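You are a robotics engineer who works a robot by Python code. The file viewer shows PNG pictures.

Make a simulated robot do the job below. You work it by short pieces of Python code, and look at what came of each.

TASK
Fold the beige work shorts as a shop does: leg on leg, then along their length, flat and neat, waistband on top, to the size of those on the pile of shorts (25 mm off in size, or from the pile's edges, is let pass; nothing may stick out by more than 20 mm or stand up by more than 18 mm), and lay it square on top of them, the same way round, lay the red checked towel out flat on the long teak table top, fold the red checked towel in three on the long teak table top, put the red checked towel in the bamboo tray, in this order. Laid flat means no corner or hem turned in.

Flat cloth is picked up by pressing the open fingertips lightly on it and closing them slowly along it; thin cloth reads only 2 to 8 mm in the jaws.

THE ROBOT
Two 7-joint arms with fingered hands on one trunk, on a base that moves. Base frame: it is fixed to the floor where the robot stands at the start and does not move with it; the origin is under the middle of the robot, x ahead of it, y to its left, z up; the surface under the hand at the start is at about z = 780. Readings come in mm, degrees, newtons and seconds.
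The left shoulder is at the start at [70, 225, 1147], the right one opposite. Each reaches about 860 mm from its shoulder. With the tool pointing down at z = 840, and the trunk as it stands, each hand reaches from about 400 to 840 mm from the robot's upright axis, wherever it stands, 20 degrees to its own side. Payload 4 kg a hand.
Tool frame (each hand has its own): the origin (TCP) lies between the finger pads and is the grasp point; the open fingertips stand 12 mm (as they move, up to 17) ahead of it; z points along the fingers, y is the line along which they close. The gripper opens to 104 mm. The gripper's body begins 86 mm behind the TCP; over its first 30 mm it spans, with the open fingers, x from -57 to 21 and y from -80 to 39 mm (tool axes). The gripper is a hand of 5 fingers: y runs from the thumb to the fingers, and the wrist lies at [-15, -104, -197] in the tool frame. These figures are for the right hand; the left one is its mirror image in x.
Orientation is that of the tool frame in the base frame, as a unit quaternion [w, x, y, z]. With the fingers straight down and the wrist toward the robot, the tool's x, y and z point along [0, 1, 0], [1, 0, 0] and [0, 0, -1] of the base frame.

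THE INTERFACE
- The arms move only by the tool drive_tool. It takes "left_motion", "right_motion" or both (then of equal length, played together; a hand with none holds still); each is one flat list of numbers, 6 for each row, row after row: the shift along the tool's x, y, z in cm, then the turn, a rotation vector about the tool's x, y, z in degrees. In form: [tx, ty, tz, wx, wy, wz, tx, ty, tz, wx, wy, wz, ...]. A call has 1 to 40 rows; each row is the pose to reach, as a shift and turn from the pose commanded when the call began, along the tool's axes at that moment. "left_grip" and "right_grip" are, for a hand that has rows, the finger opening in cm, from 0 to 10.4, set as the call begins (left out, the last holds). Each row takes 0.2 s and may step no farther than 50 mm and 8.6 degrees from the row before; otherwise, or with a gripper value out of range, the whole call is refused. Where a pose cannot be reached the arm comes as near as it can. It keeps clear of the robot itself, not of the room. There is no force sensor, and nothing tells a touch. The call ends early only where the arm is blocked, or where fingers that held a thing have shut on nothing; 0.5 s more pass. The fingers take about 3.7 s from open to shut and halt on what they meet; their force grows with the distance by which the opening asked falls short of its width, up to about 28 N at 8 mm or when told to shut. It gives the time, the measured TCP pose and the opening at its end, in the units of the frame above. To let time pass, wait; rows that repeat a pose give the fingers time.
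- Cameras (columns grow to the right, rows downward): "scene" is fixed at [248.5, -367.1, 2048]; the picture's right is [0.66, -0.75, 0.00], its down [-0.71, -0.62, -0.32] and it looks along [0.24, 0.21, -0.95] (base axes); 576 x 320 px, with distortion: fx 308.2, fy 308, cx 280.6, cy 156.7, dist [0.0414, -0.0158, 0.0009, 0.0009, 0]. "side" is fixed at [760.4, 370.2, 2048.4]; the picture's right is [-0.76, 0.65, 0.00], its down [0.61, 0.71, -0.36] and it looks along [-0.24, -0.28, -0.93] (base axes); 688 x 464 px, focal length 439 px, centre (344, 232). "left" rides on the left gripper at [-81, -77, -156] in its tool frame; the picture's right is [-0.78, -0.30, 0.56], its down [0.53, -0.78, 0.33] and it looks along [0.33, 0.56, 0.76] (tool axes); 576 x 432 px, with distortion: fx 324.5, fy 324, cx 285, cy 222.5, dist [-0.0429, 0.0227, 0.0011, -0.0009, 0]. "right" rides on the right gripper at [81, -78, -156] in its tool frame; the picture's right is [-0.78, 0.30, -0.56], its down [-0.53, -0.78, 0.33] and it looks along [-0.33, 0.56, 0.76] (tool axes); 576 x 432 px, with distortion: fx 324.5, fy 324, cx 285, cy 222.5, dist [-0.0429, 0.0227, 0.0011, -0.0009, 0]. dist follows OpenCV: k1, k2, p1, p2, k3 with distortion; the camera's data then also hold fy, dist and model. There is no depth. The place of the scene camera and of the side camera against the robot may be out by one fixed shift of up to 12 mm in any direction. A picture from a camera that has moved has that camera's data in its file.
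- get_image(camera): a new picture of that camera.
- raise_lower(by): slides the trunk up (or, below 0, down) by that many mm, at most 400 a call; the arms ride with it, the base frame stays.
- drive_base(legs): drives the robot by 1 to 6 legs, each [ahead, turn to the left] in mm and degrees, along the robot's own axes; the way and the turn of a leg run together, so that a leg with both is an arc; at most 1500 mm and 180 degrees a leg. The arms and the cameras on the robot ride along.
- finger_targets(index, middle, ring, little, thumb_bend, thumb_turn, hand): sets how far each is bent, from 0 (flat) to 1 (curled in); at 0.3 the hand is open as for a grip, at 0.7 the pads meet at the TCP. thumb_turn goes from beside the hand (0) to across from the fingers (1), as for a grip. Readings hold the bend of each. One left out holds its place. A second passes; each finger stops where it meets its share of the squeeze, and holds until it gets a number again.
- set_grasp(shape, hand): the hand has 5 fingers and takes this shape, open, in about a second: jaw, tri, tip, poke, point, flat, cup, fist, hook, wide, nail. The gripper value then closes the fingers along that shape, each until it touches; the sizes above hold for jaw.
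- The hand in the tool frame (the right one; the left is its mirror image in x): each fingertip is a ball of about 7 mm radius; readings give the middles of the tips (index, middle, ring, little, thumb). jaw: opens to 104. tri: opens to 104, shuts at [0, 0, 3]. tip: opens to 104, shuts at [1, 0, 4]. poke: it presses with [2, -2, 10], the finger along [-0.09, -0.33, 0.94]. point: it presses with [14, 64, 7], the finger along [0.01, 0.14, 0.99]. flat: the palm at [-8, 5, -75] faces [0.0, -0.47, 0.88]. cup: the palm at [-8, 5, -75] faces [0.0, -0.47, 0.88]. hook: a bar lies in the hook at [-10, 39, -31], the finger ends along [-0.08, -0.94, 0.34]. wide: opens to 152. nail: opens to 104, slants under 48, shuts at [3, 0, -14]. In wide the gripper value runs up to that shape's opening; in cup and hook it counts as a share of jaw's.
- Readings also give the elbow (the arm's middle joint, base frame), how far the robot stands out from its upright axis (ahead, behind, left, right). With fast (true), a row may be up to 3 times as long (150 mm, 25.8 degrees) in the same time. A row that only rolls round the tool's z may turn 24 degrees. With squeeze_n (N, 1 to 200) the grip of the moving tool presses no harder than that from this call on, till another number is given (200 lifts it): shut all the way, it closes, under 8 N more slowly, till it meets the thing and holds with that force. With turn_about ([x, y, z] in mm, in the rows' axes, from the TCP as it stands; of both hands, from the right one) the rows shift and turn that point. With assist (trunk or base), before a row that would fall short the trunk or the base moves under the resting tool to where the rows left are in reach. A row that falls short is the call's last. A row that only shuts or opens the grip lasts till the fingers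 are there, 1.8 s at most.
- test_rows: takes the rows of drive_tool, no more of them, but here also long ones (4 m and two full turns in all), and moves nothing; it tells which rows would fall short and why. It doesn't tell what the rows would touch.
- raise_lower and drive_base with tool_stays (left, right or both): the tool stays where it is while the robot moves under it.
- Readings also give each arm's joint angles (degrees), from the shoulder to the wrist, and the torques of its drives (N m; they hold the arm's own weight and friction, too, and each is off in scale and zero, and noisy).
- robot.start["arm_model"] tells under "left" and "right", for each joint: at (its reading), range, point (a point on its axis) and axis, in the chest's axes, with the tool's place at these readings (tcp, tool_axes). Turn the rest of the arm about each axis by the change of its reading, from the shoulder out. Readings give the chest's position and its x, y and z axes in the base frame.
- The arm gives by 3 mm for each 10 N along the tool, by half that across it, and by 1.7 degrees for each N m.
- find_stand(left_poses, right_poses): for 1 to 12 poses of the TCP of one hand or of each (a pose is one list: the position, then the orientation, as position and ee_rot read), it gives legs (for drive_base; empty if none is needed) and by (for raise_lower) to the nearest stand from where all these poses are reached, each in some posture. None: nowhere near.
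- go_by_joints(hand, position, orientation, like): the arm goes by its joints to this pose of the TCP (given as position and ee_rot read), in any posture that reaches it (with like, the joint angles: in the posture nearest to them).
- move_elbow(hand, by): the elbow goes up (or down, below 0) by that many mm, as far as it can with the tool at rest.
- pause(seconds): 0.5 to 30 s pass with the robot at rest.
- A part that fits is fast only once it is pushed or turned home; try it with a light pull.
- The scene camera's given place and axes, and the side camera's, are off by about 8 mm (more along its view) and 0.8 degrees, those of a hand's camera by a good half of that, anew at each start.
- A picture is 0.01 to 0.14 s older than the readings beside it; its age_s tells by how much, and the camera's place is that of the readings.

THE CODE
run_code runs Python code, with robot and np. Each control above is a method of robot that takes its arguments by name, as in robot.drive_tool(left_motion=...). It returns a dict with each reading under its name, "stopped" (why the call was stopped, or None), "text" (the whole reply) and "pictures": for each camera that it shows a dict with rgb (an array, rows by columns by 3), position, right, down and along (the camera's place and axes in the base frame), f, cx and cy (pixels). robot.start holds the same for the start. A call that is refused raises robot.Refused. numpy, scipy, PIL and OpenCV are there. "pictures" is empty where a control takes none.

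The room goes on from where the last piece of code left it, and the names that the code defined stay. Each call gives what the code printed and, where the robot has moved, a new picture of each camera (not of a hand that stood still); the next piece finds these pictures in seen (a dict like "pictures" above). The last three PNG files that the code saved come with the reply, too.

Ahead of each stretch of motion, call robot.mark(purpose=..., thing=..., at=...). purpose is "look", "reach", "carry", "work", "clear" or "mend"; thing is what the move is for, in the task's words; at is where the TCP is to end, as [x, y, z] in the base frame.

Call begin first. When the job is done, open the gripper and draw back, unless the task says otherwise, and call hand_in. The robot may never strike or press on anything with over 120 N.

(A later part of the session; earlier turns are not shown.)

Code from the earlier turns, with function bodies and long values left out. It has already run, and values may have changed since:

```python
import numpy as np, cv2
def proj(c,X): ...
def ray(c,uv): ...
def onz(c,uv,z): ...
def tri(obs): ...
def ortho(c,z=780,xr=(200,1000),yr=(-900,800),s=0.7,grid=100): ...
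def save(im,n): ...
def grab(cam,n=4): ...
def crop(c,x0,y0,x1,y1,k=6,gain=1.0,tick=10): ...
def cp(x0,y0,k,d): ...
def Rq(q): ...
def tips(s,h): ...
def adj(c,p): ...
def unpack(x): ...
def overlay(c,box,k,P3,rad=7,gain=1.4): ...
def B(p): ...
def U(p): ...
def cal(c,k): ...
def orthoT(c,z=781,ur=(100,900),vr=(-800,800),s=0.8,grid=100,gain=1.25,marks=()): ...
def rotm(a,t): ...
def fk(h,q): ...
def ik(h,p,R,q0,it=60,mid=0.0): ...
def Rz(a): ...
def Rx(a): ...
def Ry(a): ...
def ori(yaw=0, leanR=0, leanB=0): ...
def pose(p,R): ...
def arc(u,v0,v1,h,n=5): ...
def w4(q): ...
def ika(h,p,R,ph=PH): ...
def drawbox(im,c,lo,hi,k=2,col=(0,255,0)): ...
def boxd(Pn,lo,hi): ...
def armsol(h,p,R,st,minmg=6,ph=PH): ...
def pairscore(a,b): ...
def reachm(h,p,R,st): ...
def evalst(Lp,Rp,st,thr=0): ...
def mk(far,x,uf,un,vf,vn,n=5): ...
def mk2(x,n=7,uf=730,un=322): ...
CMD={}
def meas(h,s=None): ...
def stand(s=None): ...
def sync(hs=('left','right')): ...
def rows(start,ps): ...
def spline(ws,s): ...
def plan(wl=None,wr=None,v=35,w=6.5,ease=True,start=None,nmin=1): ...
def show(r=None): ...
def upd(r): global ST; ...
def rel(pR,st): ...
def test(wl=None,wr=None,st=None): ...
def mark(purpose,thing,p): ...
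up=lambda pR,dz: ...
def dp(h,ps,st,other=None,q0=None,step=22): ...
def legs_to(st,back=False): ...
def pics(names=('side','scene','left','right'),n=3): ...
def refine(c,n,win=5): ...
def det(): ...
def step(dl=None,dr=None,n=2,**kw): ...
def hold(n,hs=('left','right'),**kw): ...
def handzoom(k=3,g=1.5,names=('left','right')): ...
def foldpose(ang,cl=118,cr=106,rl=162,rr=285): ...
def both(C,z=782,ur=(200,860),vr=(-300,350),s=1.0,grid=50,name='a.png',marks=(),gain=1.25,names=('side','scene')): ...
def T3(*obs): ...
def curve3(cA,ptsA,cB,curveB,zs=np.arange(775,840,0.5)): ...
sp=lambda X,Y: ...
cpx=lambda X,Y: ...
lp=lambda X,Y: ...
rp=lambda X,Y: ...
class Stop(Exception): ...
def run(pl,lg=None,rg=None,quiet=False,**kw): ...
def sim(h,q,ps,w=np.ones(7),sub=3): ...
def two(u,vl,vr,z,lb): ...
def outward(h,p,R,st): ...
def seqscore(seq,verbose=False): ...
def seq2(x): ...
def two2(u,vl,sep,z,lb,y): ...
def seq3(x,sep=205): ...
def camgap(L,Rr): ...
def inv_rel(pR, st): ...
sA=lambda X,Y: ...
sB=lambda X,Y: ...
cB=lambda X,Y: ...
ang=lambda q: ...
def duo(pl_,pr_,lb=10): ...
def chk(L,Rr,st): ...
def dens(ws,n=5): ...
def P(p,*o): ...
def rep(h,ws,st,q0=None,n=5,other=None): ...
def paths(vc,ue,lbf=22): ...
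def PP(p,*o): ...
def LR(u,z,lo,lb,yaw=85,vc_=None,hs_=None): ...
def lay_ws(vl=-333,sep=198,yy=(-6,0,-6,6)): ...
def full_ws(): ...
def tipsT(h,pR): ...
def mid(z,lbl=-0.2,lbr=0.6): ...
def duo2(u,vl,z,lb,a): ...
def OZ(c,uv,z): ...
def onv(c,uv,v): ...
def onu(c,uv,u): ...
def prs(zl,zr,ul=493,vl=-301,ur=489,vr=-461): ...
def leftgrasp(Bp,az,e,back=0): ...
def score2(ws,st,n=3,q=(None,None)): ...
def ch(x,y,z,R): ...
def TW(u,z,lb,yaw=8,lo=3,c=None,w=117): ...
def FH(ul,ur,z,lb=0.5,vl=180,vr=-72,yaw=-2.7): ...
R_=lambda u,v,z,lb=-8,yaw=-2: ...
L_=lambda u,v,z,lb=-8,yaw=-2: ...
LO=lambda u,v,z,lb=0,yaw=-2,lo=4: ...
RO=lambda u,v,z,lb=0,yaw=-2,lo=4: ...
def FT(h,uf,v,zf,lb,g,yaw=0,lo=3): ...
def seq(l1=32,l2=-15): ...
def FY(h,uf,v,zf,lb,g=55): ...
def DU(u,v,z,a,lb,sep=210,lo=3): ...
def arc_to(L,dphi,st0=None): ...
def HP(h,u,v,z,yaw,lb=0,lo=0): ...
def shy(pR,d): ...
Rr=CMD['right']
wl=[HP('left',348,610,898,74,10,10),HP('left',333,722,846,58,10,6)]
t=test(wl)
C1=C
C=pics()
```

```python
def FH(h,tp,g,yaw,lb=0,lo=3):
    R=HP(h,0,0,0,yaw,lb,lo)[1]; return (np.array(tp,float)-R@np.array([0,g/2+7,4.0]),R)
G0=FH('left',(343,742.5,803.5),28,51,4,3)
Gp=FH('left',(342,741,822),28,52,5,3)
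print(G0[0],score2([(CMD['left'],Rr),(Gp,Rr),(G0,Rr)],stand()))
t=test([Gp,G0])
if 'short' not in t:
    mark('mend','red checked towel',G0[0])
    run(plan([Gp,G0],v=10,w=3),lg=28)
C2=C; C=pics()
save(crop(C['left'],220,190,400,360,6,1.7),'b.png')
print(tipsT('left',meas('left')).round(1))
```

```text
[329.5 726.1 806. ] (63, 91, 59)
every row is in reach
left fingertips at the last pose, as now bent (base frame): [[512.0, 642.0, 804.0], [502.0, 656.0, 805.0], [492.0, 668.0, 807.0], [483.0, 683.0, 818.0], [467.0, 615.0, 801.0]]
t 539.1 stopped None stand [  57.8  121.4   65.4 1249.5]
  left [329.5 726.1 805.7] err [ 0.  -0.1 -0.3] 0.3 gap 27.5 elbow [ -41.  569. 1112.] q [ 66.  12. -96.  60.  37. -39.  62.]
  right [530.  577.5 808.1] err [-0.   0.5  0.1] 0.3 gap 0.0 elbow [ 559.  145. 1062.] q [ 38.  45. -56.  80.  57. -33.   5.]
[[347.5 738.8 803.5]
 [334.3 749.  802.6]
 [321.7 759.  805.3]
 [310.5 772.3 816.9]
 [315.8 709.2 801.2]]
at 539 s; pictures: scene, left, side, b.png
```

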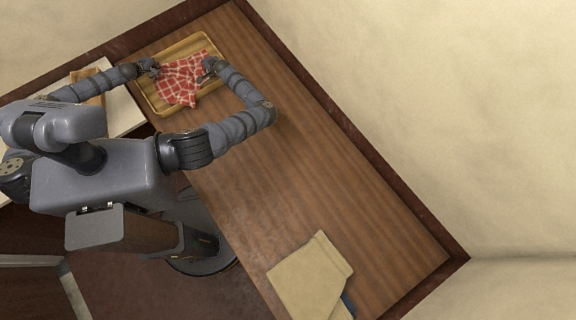

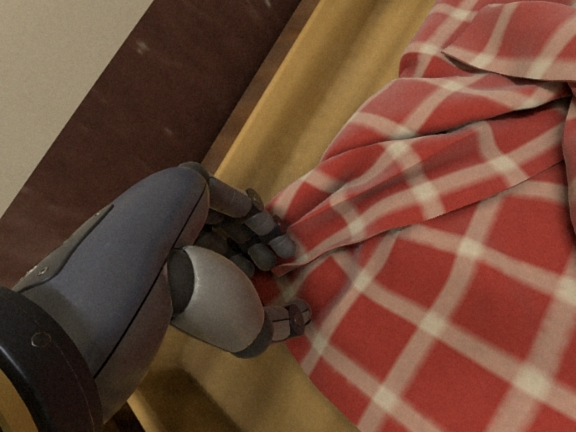

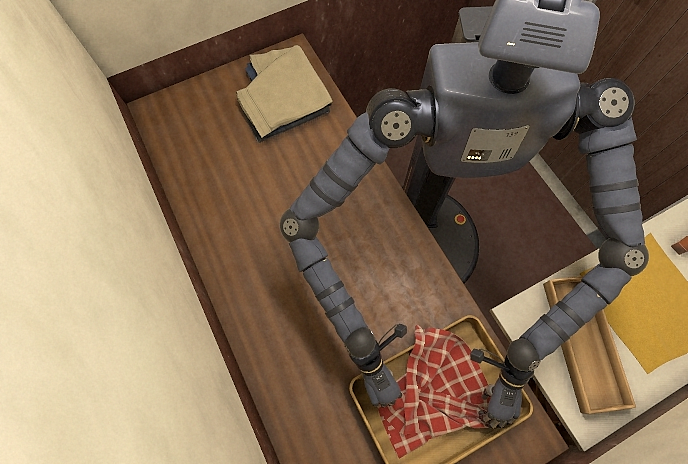

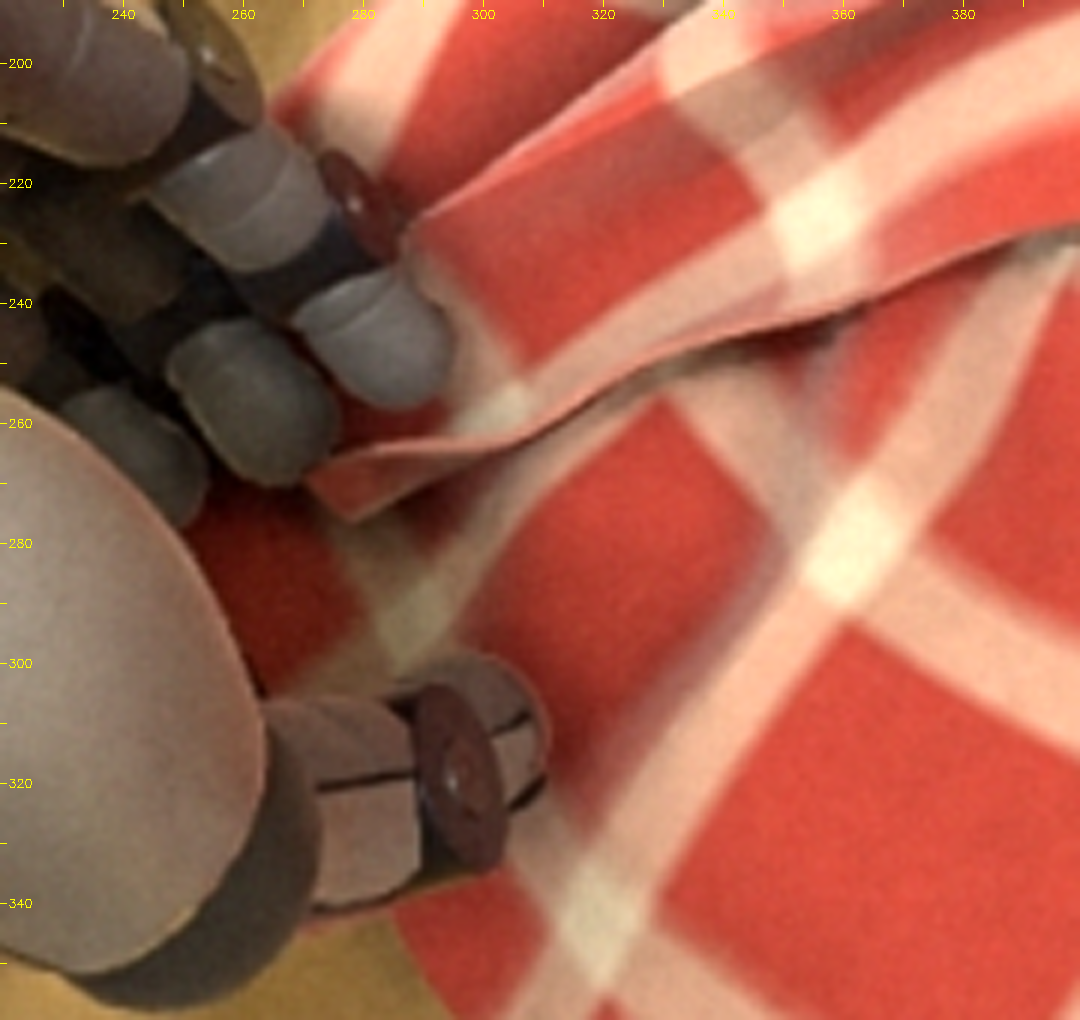

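```python
print(OZ(C['left'],(278,276),806),OZ(C['left'],(304,264),804))
ps=[FH('left',(343+2*k/5,742.5-1.5*k/5,803.5-1.5*min(1,k/2)),max(0,28-5.6*k),51,4,3) for k in range(1,6)]
ps+=[ps[-1]]*2
run({'left':ps},lg=0)
C=pics(('left',))
save(crop(C['left'],220,190,400,360,5,1.7),'a.png')
Pl=HP('left',328,718,836,56,4,4)
mark('mend','red checked towel',Pl[0])
run(plan([HP('left',338,733,818,52,4,3),Pl],v=9,w=3))
C=pics()
save(crop(C['left'],170,130,450,390,4,1.5),'b.png')
save(crop(C['side'],420,350,520,450,9,1.2),'c.png')
```

```text
[329.7 727.9 806. ] [343.  716.5 804. ]
t 541.0 stopped None stand [  57.8  121.5   65.4 1249.5]
  left [340.4 736.  805.6] err [0.2 0.5 0.1] 0.3 gap 0.0 elbow [ -25.  564. 1112.] q [ 66.   9. -96.  55.  40. -37.  59.]
  right [530.  577.5 808.1] err [-0.   0.5  0.1] 0.3 gap 0.0 elbow [ 559.  145. 1062.] q [ 38.  45. -56.  80.  57. -33.   5.]
t 543.0 stopped None stand [  57.7  121.5   65.4 1249.5]
  left [327.4 718.3 836.1] err [-0.6  0.3  0.1] 0.2 gap 0.0 elbow [ -52.  576. 1119.] q [ 67.  14. -94.  68.  34. -47.  68.]
  right [529.8 577.6 808.1] err [-0.2  0.6  0.1] 0.3 gap 0.0 elbow [ 559.  145. 1062.] q [ 38.  45. -56.  80.  57. -33.   5.]
at 543 s; pictures: scene, left, side, a.png, b.png, c.png
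```

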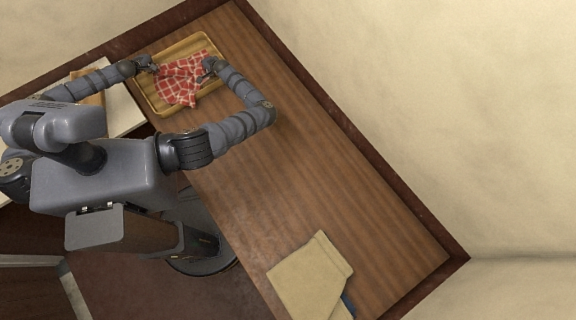

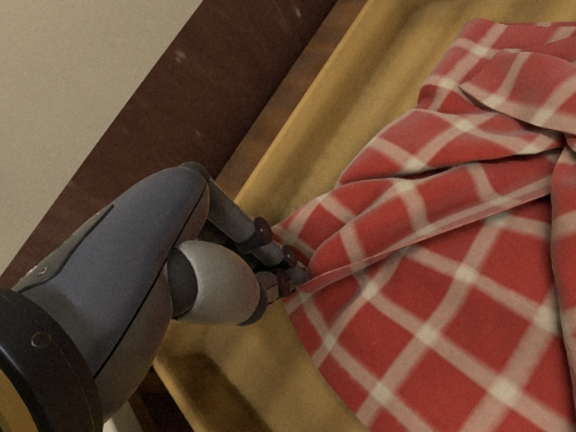

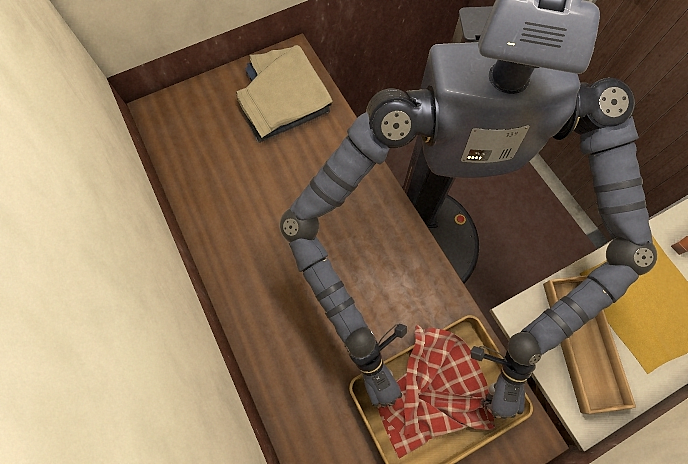

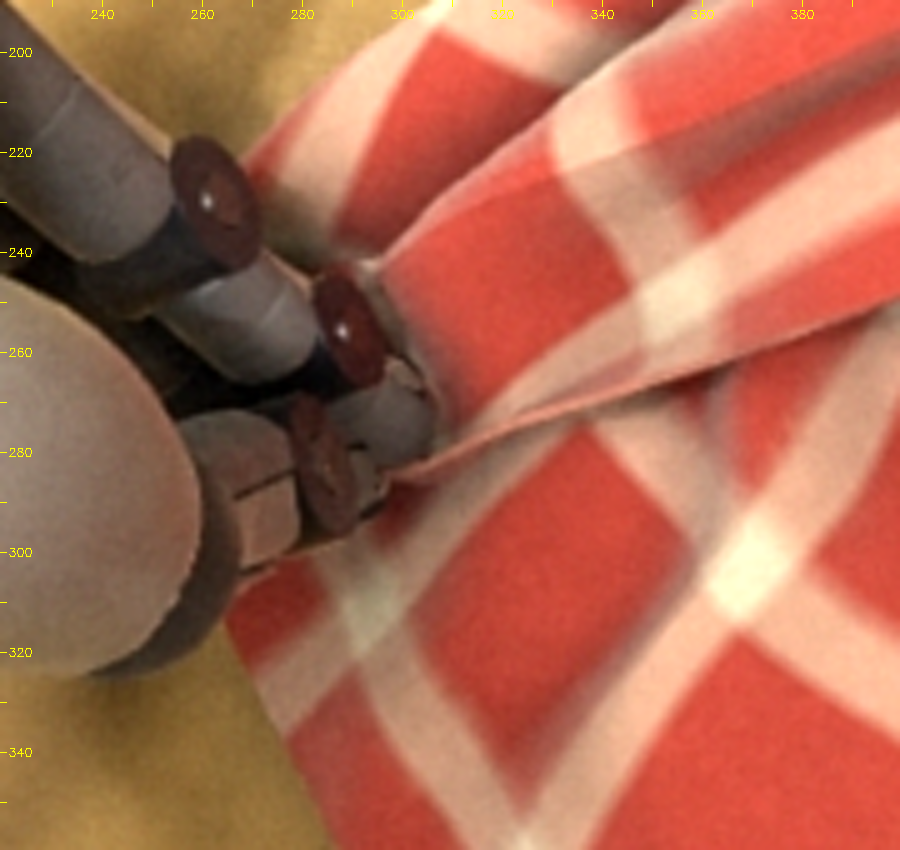

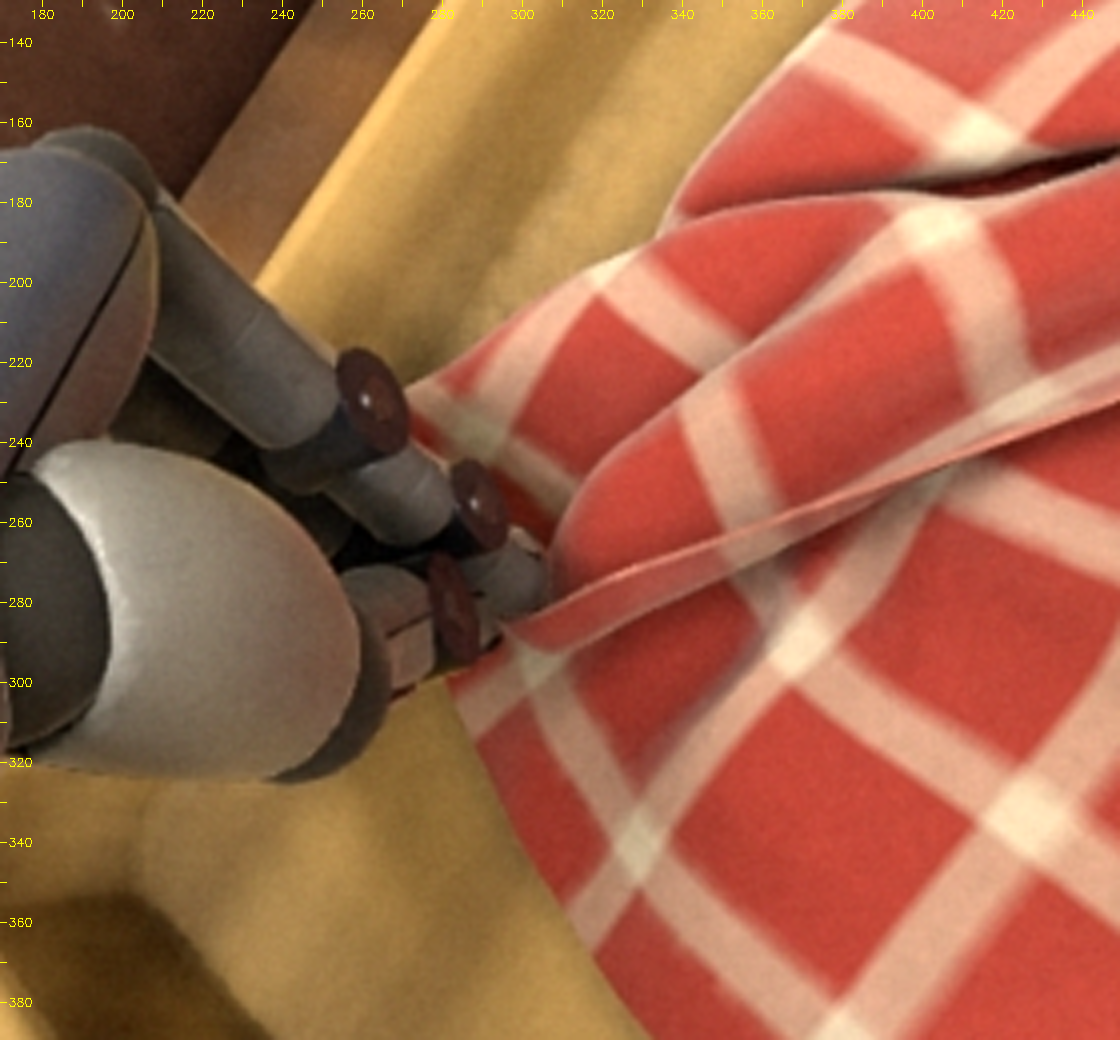

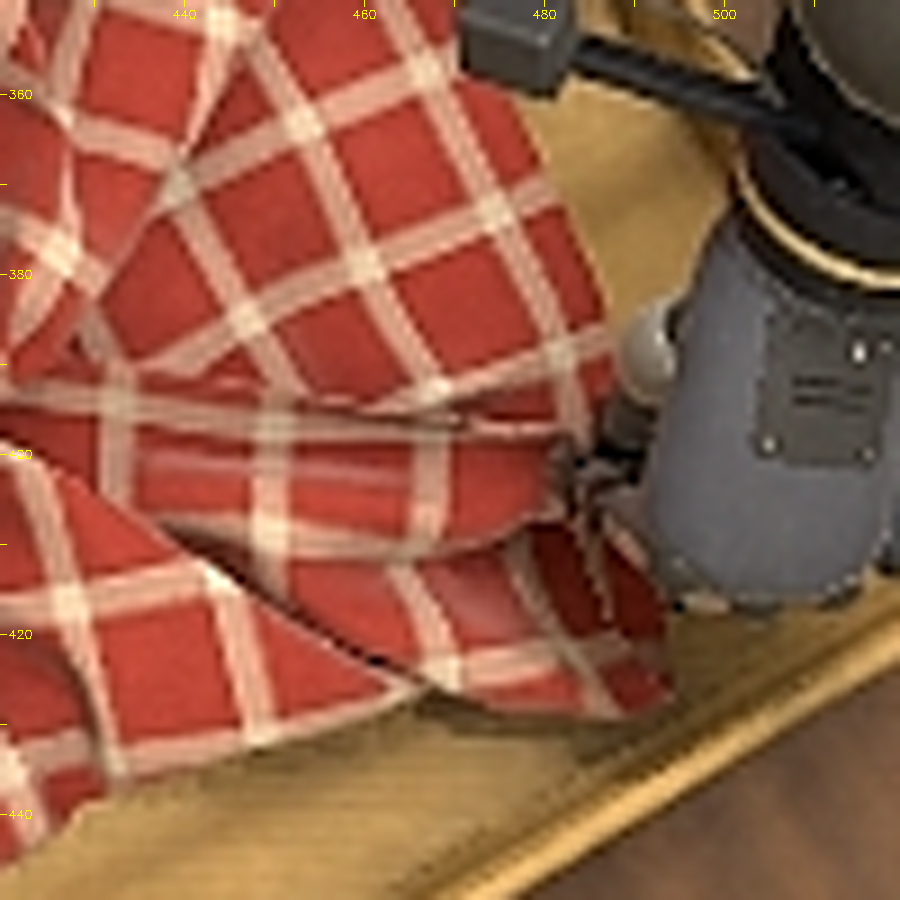

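```python
wl=[HP('left',304,678,838,68,4,5),HP('left',290,632,830,82,4,5)]
print(score2([(w,Rr) for w in [CMD['left']]+wl],stand()))
t=test(wl)
if 'short' not in t:
    mark('mend','red checked towel',wl[-1][0])
    run(plan(wl,v=14,w=4))
C=pics()
both(C,z=795,ur=(180,680),vr=(440,840),s=1.5,name='a.png')
save(np.hstack([np.clip(C['left']['rgb']*1.3,0,255).astype(np.uint8),np.clip(C['right']['rgb']*1.2,0,255).astype(np.uint8)]),'b.png')
```

```text
(65, 80, 79)
every row is in reach
left fingertips at the last pose, as now bent (base frame): [[435.0, 547.0, 827.0], [416.0, 552.0, 825.0], [403.0, 559.0, 827.0], [387.0, 566.0, 839.0], [426.0, 550.0, 828.0]]
t 545.1 stopped None stand [  57.9  121.4   65.4 1249.1]
  left [289.1 632.2 830.1] err [-0.9  0.2  0.1] 0.3 gap 0.0 elbow [ -61.  561. 1086.] q [ 60.  15. -93.  88.  19. -79. 103.]
  right [530.  577.5 808. ] err [-0.   0.5 -0. ] 0.3 gap 0.0 elbow [ 559.  145. 1062.] q [ 38.  45. -56.  81.  57. -33.   5.]
at 545 s; pictures: scene, left, side, a.png, b.png
```

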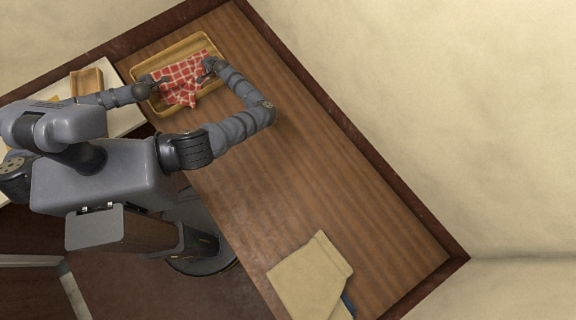

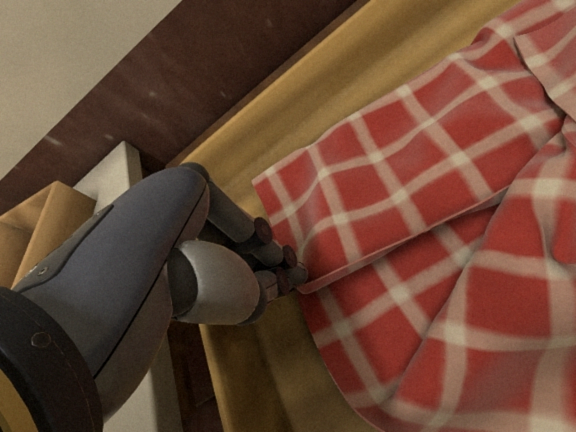

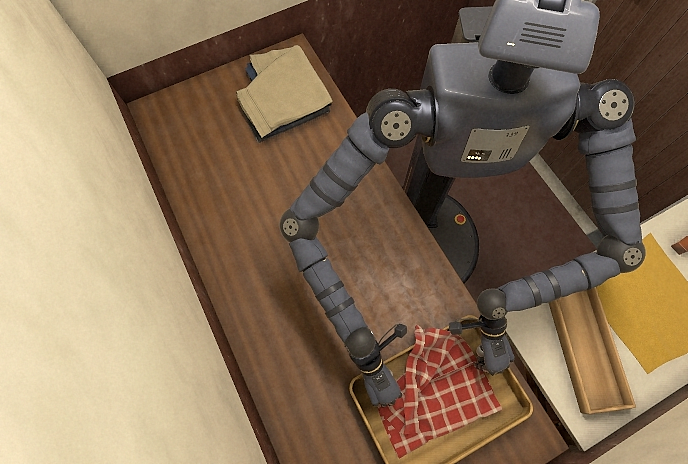

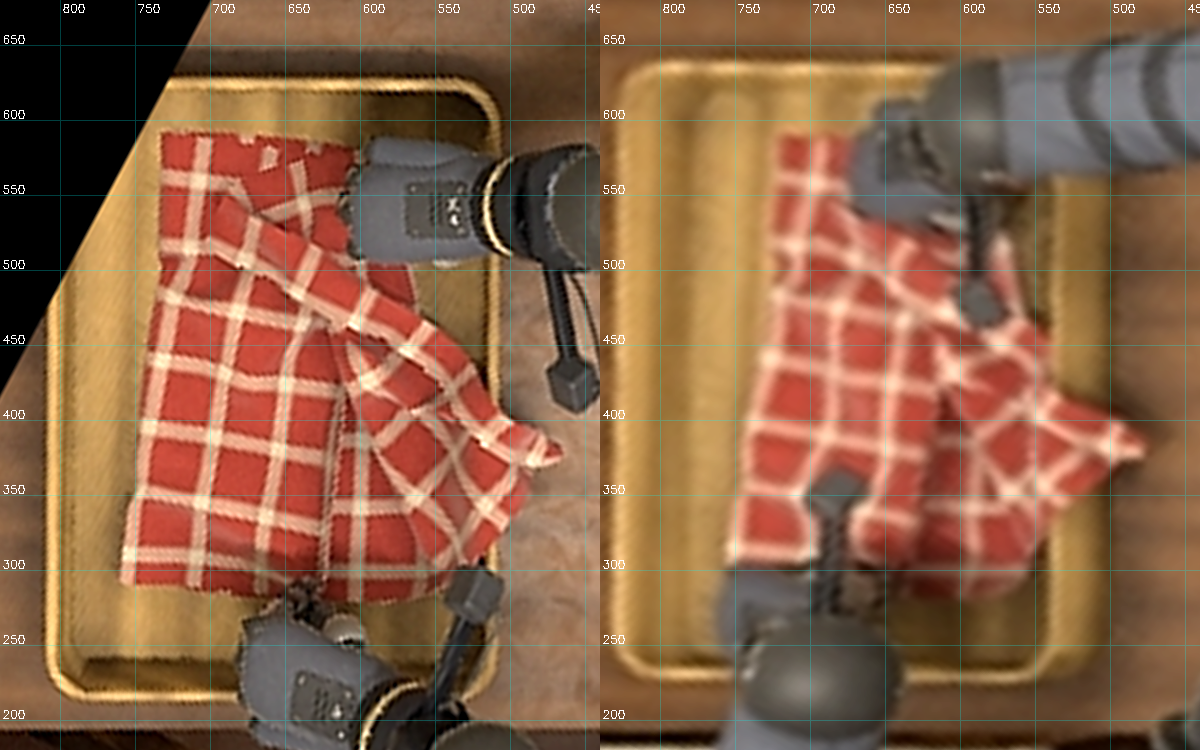

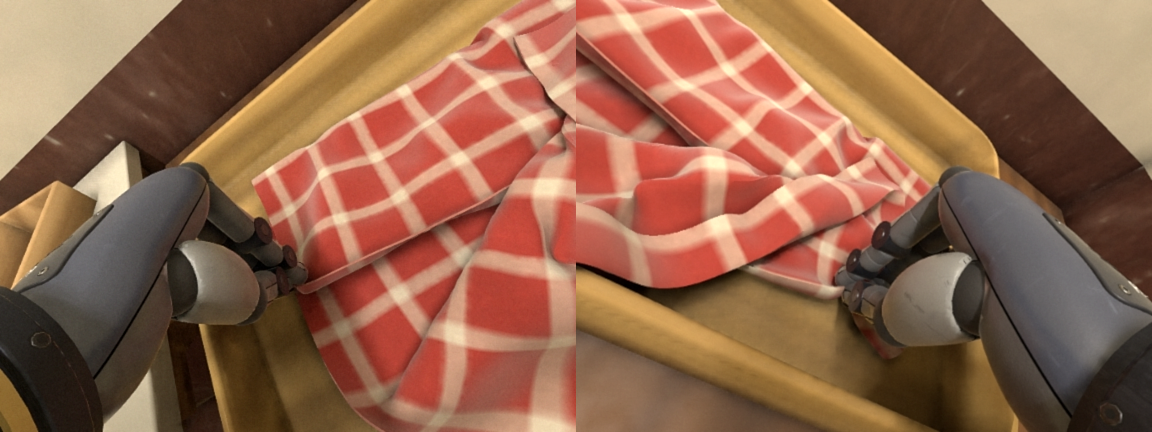

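```python
wl=[HP('left',287,616,811,86,9,5),HP('left',285,598,805,89,13,5),HP('left',285,586,803.5,90,15,5)]
print(score2([(w,Rr) for w in [CMD['left']]+wl],stand()))
t=test(wl)
if 'short' not in t:
    mark('mend','red checked towel',wl[-1][0])
    run(plan(wl,v=8,w=3))
C=pics()
both(C,z=795,ur=(180,680),vr=(440,840),s=1.5,name='a.png')
save(np.hstack([np.clip(C['left']['rgb']*1.3,0,255).astype(np.uint8),np.clip(C['right']['rgb']*1.2,0,255).astype(np.uint8)]),'b.png')
```

```text
(48, 57, 118)
every row is in reach
left fingertips at the last pose, as now bent (base frame): [[419.0, 504.0, 802.0], [401.0, 509.0, 799.0], [386.0, 512.0, 801.0], [369.0, 515.0, 812.0], [410.0, 507.0, 803.0]]
t 547.5 stopped None stand [  57.8  121.4   65.4 1249.1]
  left [284.7 585.9 803.9] err [-0.3 -0.1  0.4] 0.2 gap 0.0 elbow [ -32.  529. 1051.] q [ 54.   8. -99.  87.   4. -94. 117.]
  right [529.8 577.6 808.1] err [-0.2  0.6  0.1] 0.3 gap 0.0 elbow [ 559.  145. 1062.] q [ 38.  45. -56.  81.  57. -33.   5.]
at 555 s; pictures: scene, left, side, a.png, b.png
```

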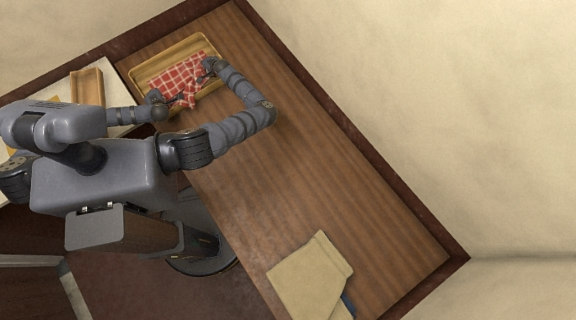

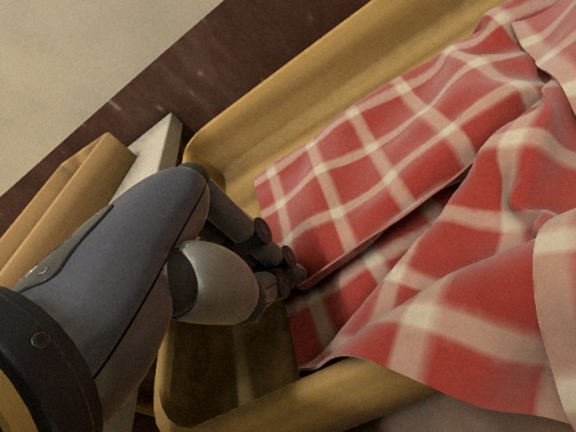

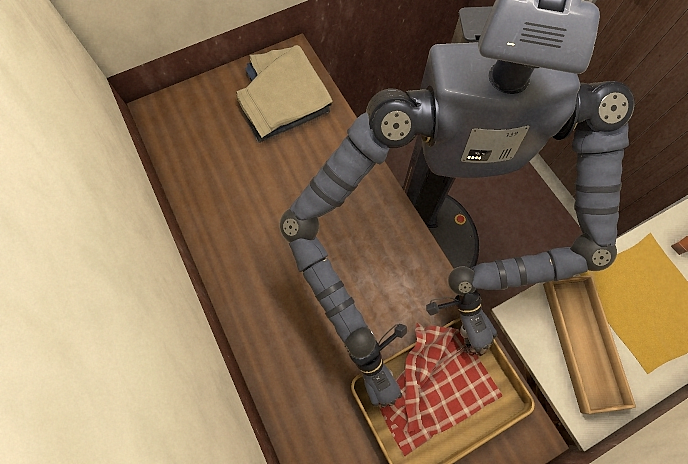

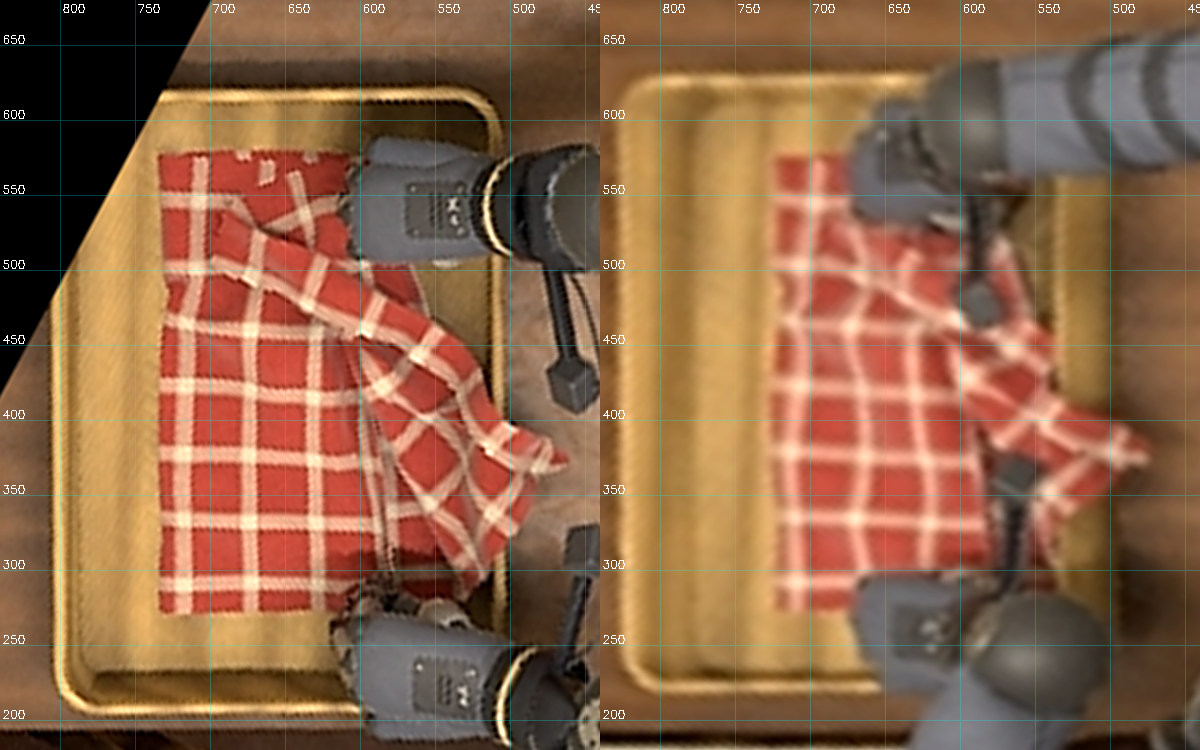

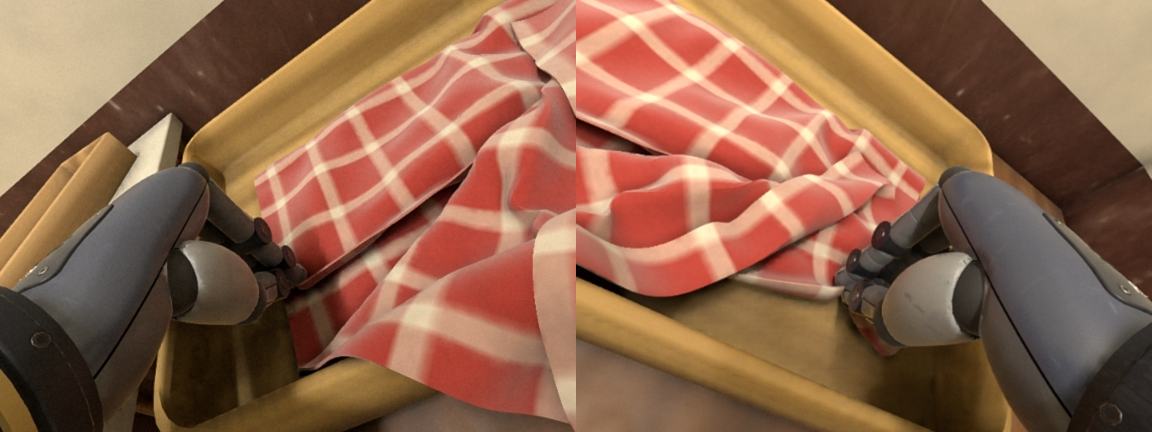

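```python
P0=CMD['left']
P1=shy(P0,-9); P1=(P1[0]+[1,0,2.5],P1[1])
P2=HP('left',290,572,830,90,12,5)
P3=HP('left',305,555,885,88,10,10)
print(score2([(w,Rr) for w in [P0,P1,P2,P3]],stand()),camgap(P3,Rr))
t=test([P1,P2,P3])
if 'short' not in t:
    mark('clear','red checked towel',P3[0])
    run(plan([P1],v=2.5,ease=False),lg=20,quiet=True)
    run(plan([P2,P3],v=16))
C=pics()
both(C,z=795,ur=(180,680),vr=(420,820),s=1.5,name='a.png')
save(crop(C['left'],200,60,576,432,3,1.4),'b.png')
save(crop(C['side'],370,305,510,464,6,1.2),'c.png')
```

```text
(47, 53, 118) 134.57280096924637
every row is in reach
left fingertips at the last pose, as now bent (base frame): [[431.0, 469.0, 884.0], [416.0, 476.0, 879.0], [399.0, 479.0, 880.0], [382.0, 482.0, 890.0], [422.0, 473.0, 884.0]]
t 562.6 stopped None stand [  57.7  121.3   65.4 1249.8]
  left [304.3 555.2 885. ] err [-0.7  0.2 -0. ] 0.2 gap 20.4 elbow [ -33.  546. 1074.] q [ 58.   9. -92. 100.  11. -99. 114.]
  right [529.9 577.4 808.1] err [-0.1  0.4  0.1] 0.3 gap 0.0 elbow [ 559.  145. 1062.] q [ 38.  45. -56.  80.  57. -33.   5.]
at 563 s; pictures: scene, left, side, a.png, b.png, c.png
```

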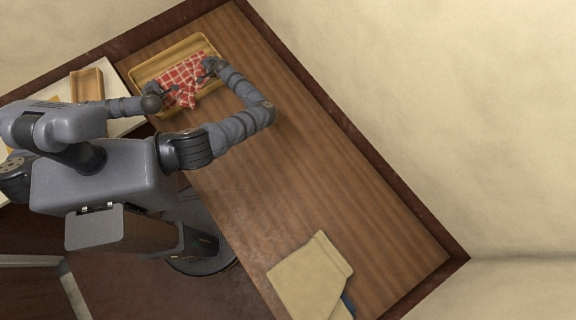

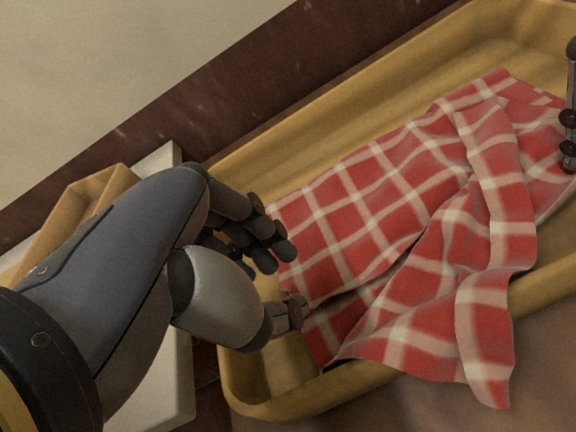

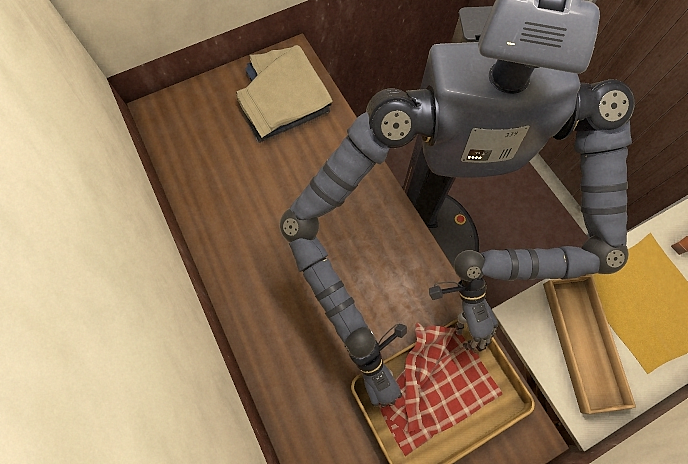

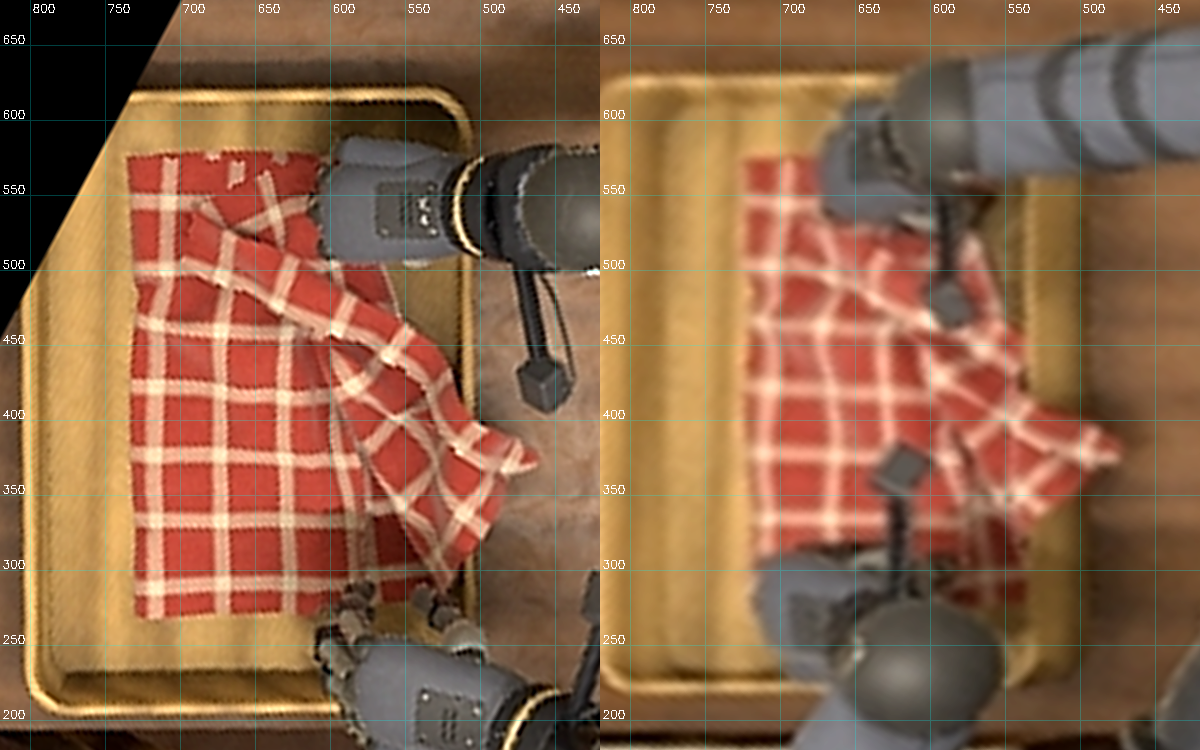

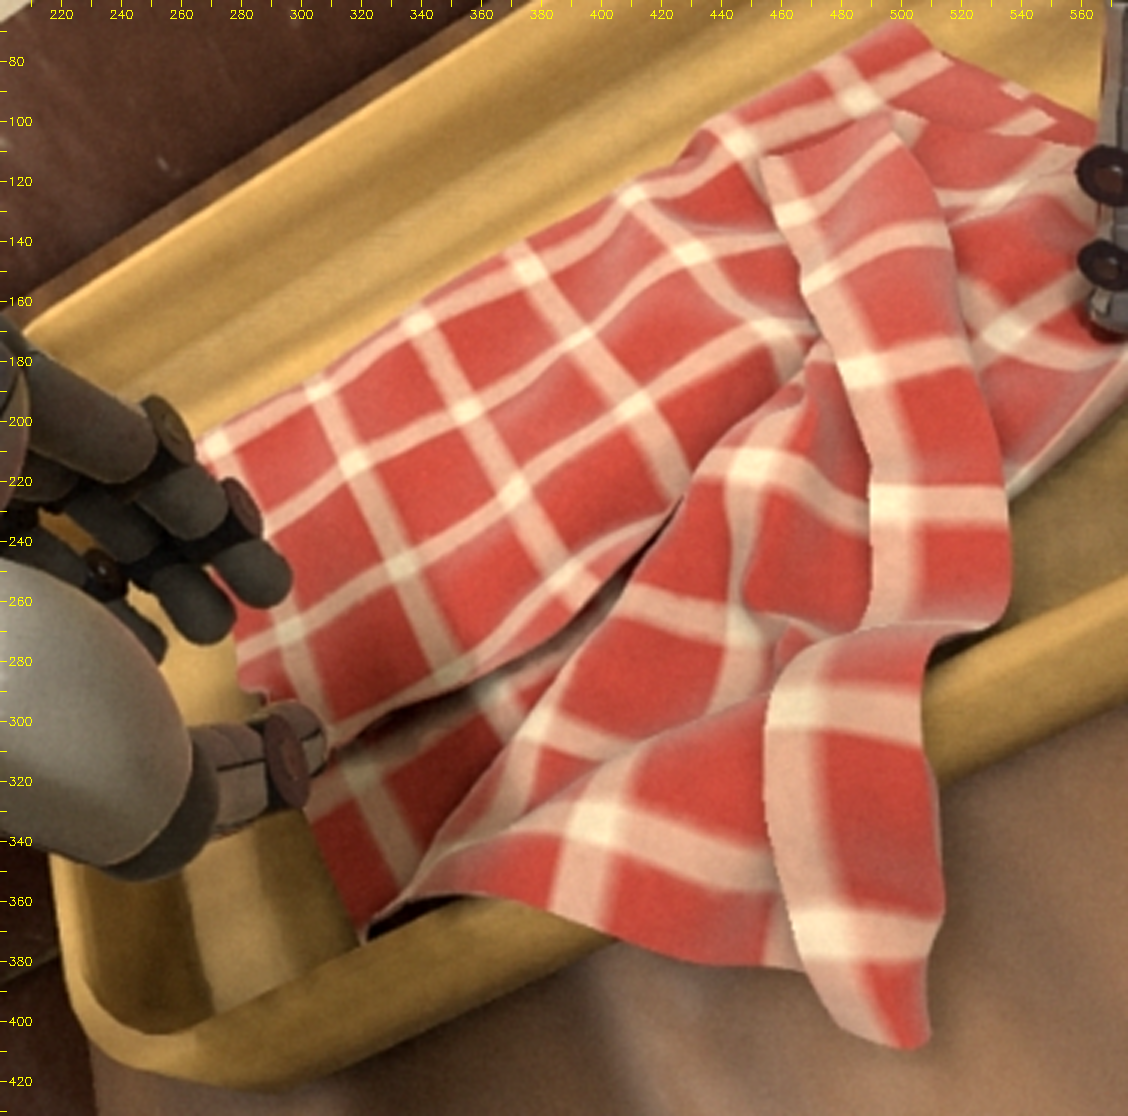

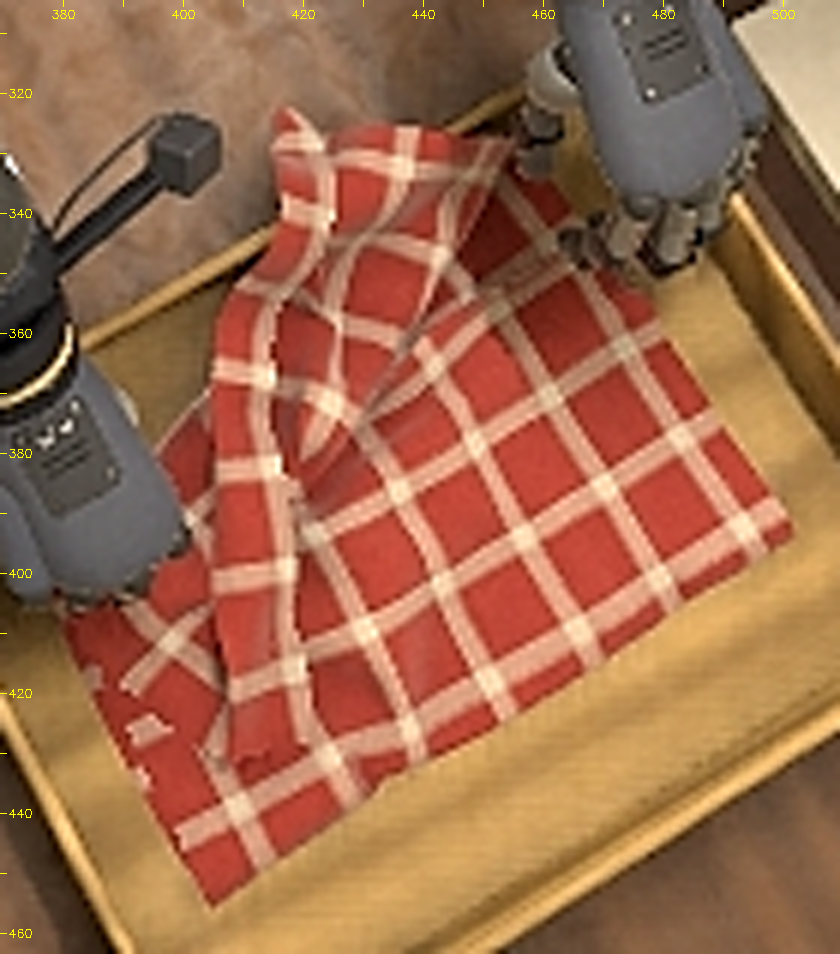

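```python
save(crop(C['left'],420,250,540,420,6,1.5),'b.png')
save(crop(C['side'],400,315,460,370,16,1.2),'c.png')
save(crop(C['right'],100,90,380,330,4,1.1),'a.png')
for nm,a,b in [('tip',(503,409),(417,322.5)),('s1e',(470,368),(423,329)),('s1c',(512,373),(415.5,328.5)),('s2e',(463,293),(424,340)),('s2c',(506,301),(416.5,339)),('u1',(397,336),(437,332)),('Rc',(455,111),(420,429)),('Rcr',(497,97),(408,432)),('r1',(463,131),(418.5,416)),('r2',(472,153),(417,399.5)),('r3',(487,183),(414,382))]:
    print(nm,end=' '); T3((C['left'],a),(C['side'],b))
```

```text
tip [376.4 462.6 814.3] [0.0, 0.0]
s1e [372.8 485.3 819.7] [0.8, 0.8]
s1c [390.  474.9 820.1] [0.2, 0.2]
s2e [390.6 513.6 845.9] [0.8, 0.8]
s2c [406.5 501.6 841.9] [0.4, 0.4]
u1 [346.6 511.5 837.1] [0.4, 0.4]
Rc [506.6 702.1 788.9] [1.7, 1.7]
Rcr [540.4 691.3 789.5] [1.5, 1.5]
r1 [494.4 672.9 788.9] [0.8, 0.8]
r2 [478.1 635.4 799. ] [0.7, 0.7]
r3 [463.2 594.2 808.1] [1.4, 1.4]
at 563 s; pictures: b.png, c.png, a.png
```

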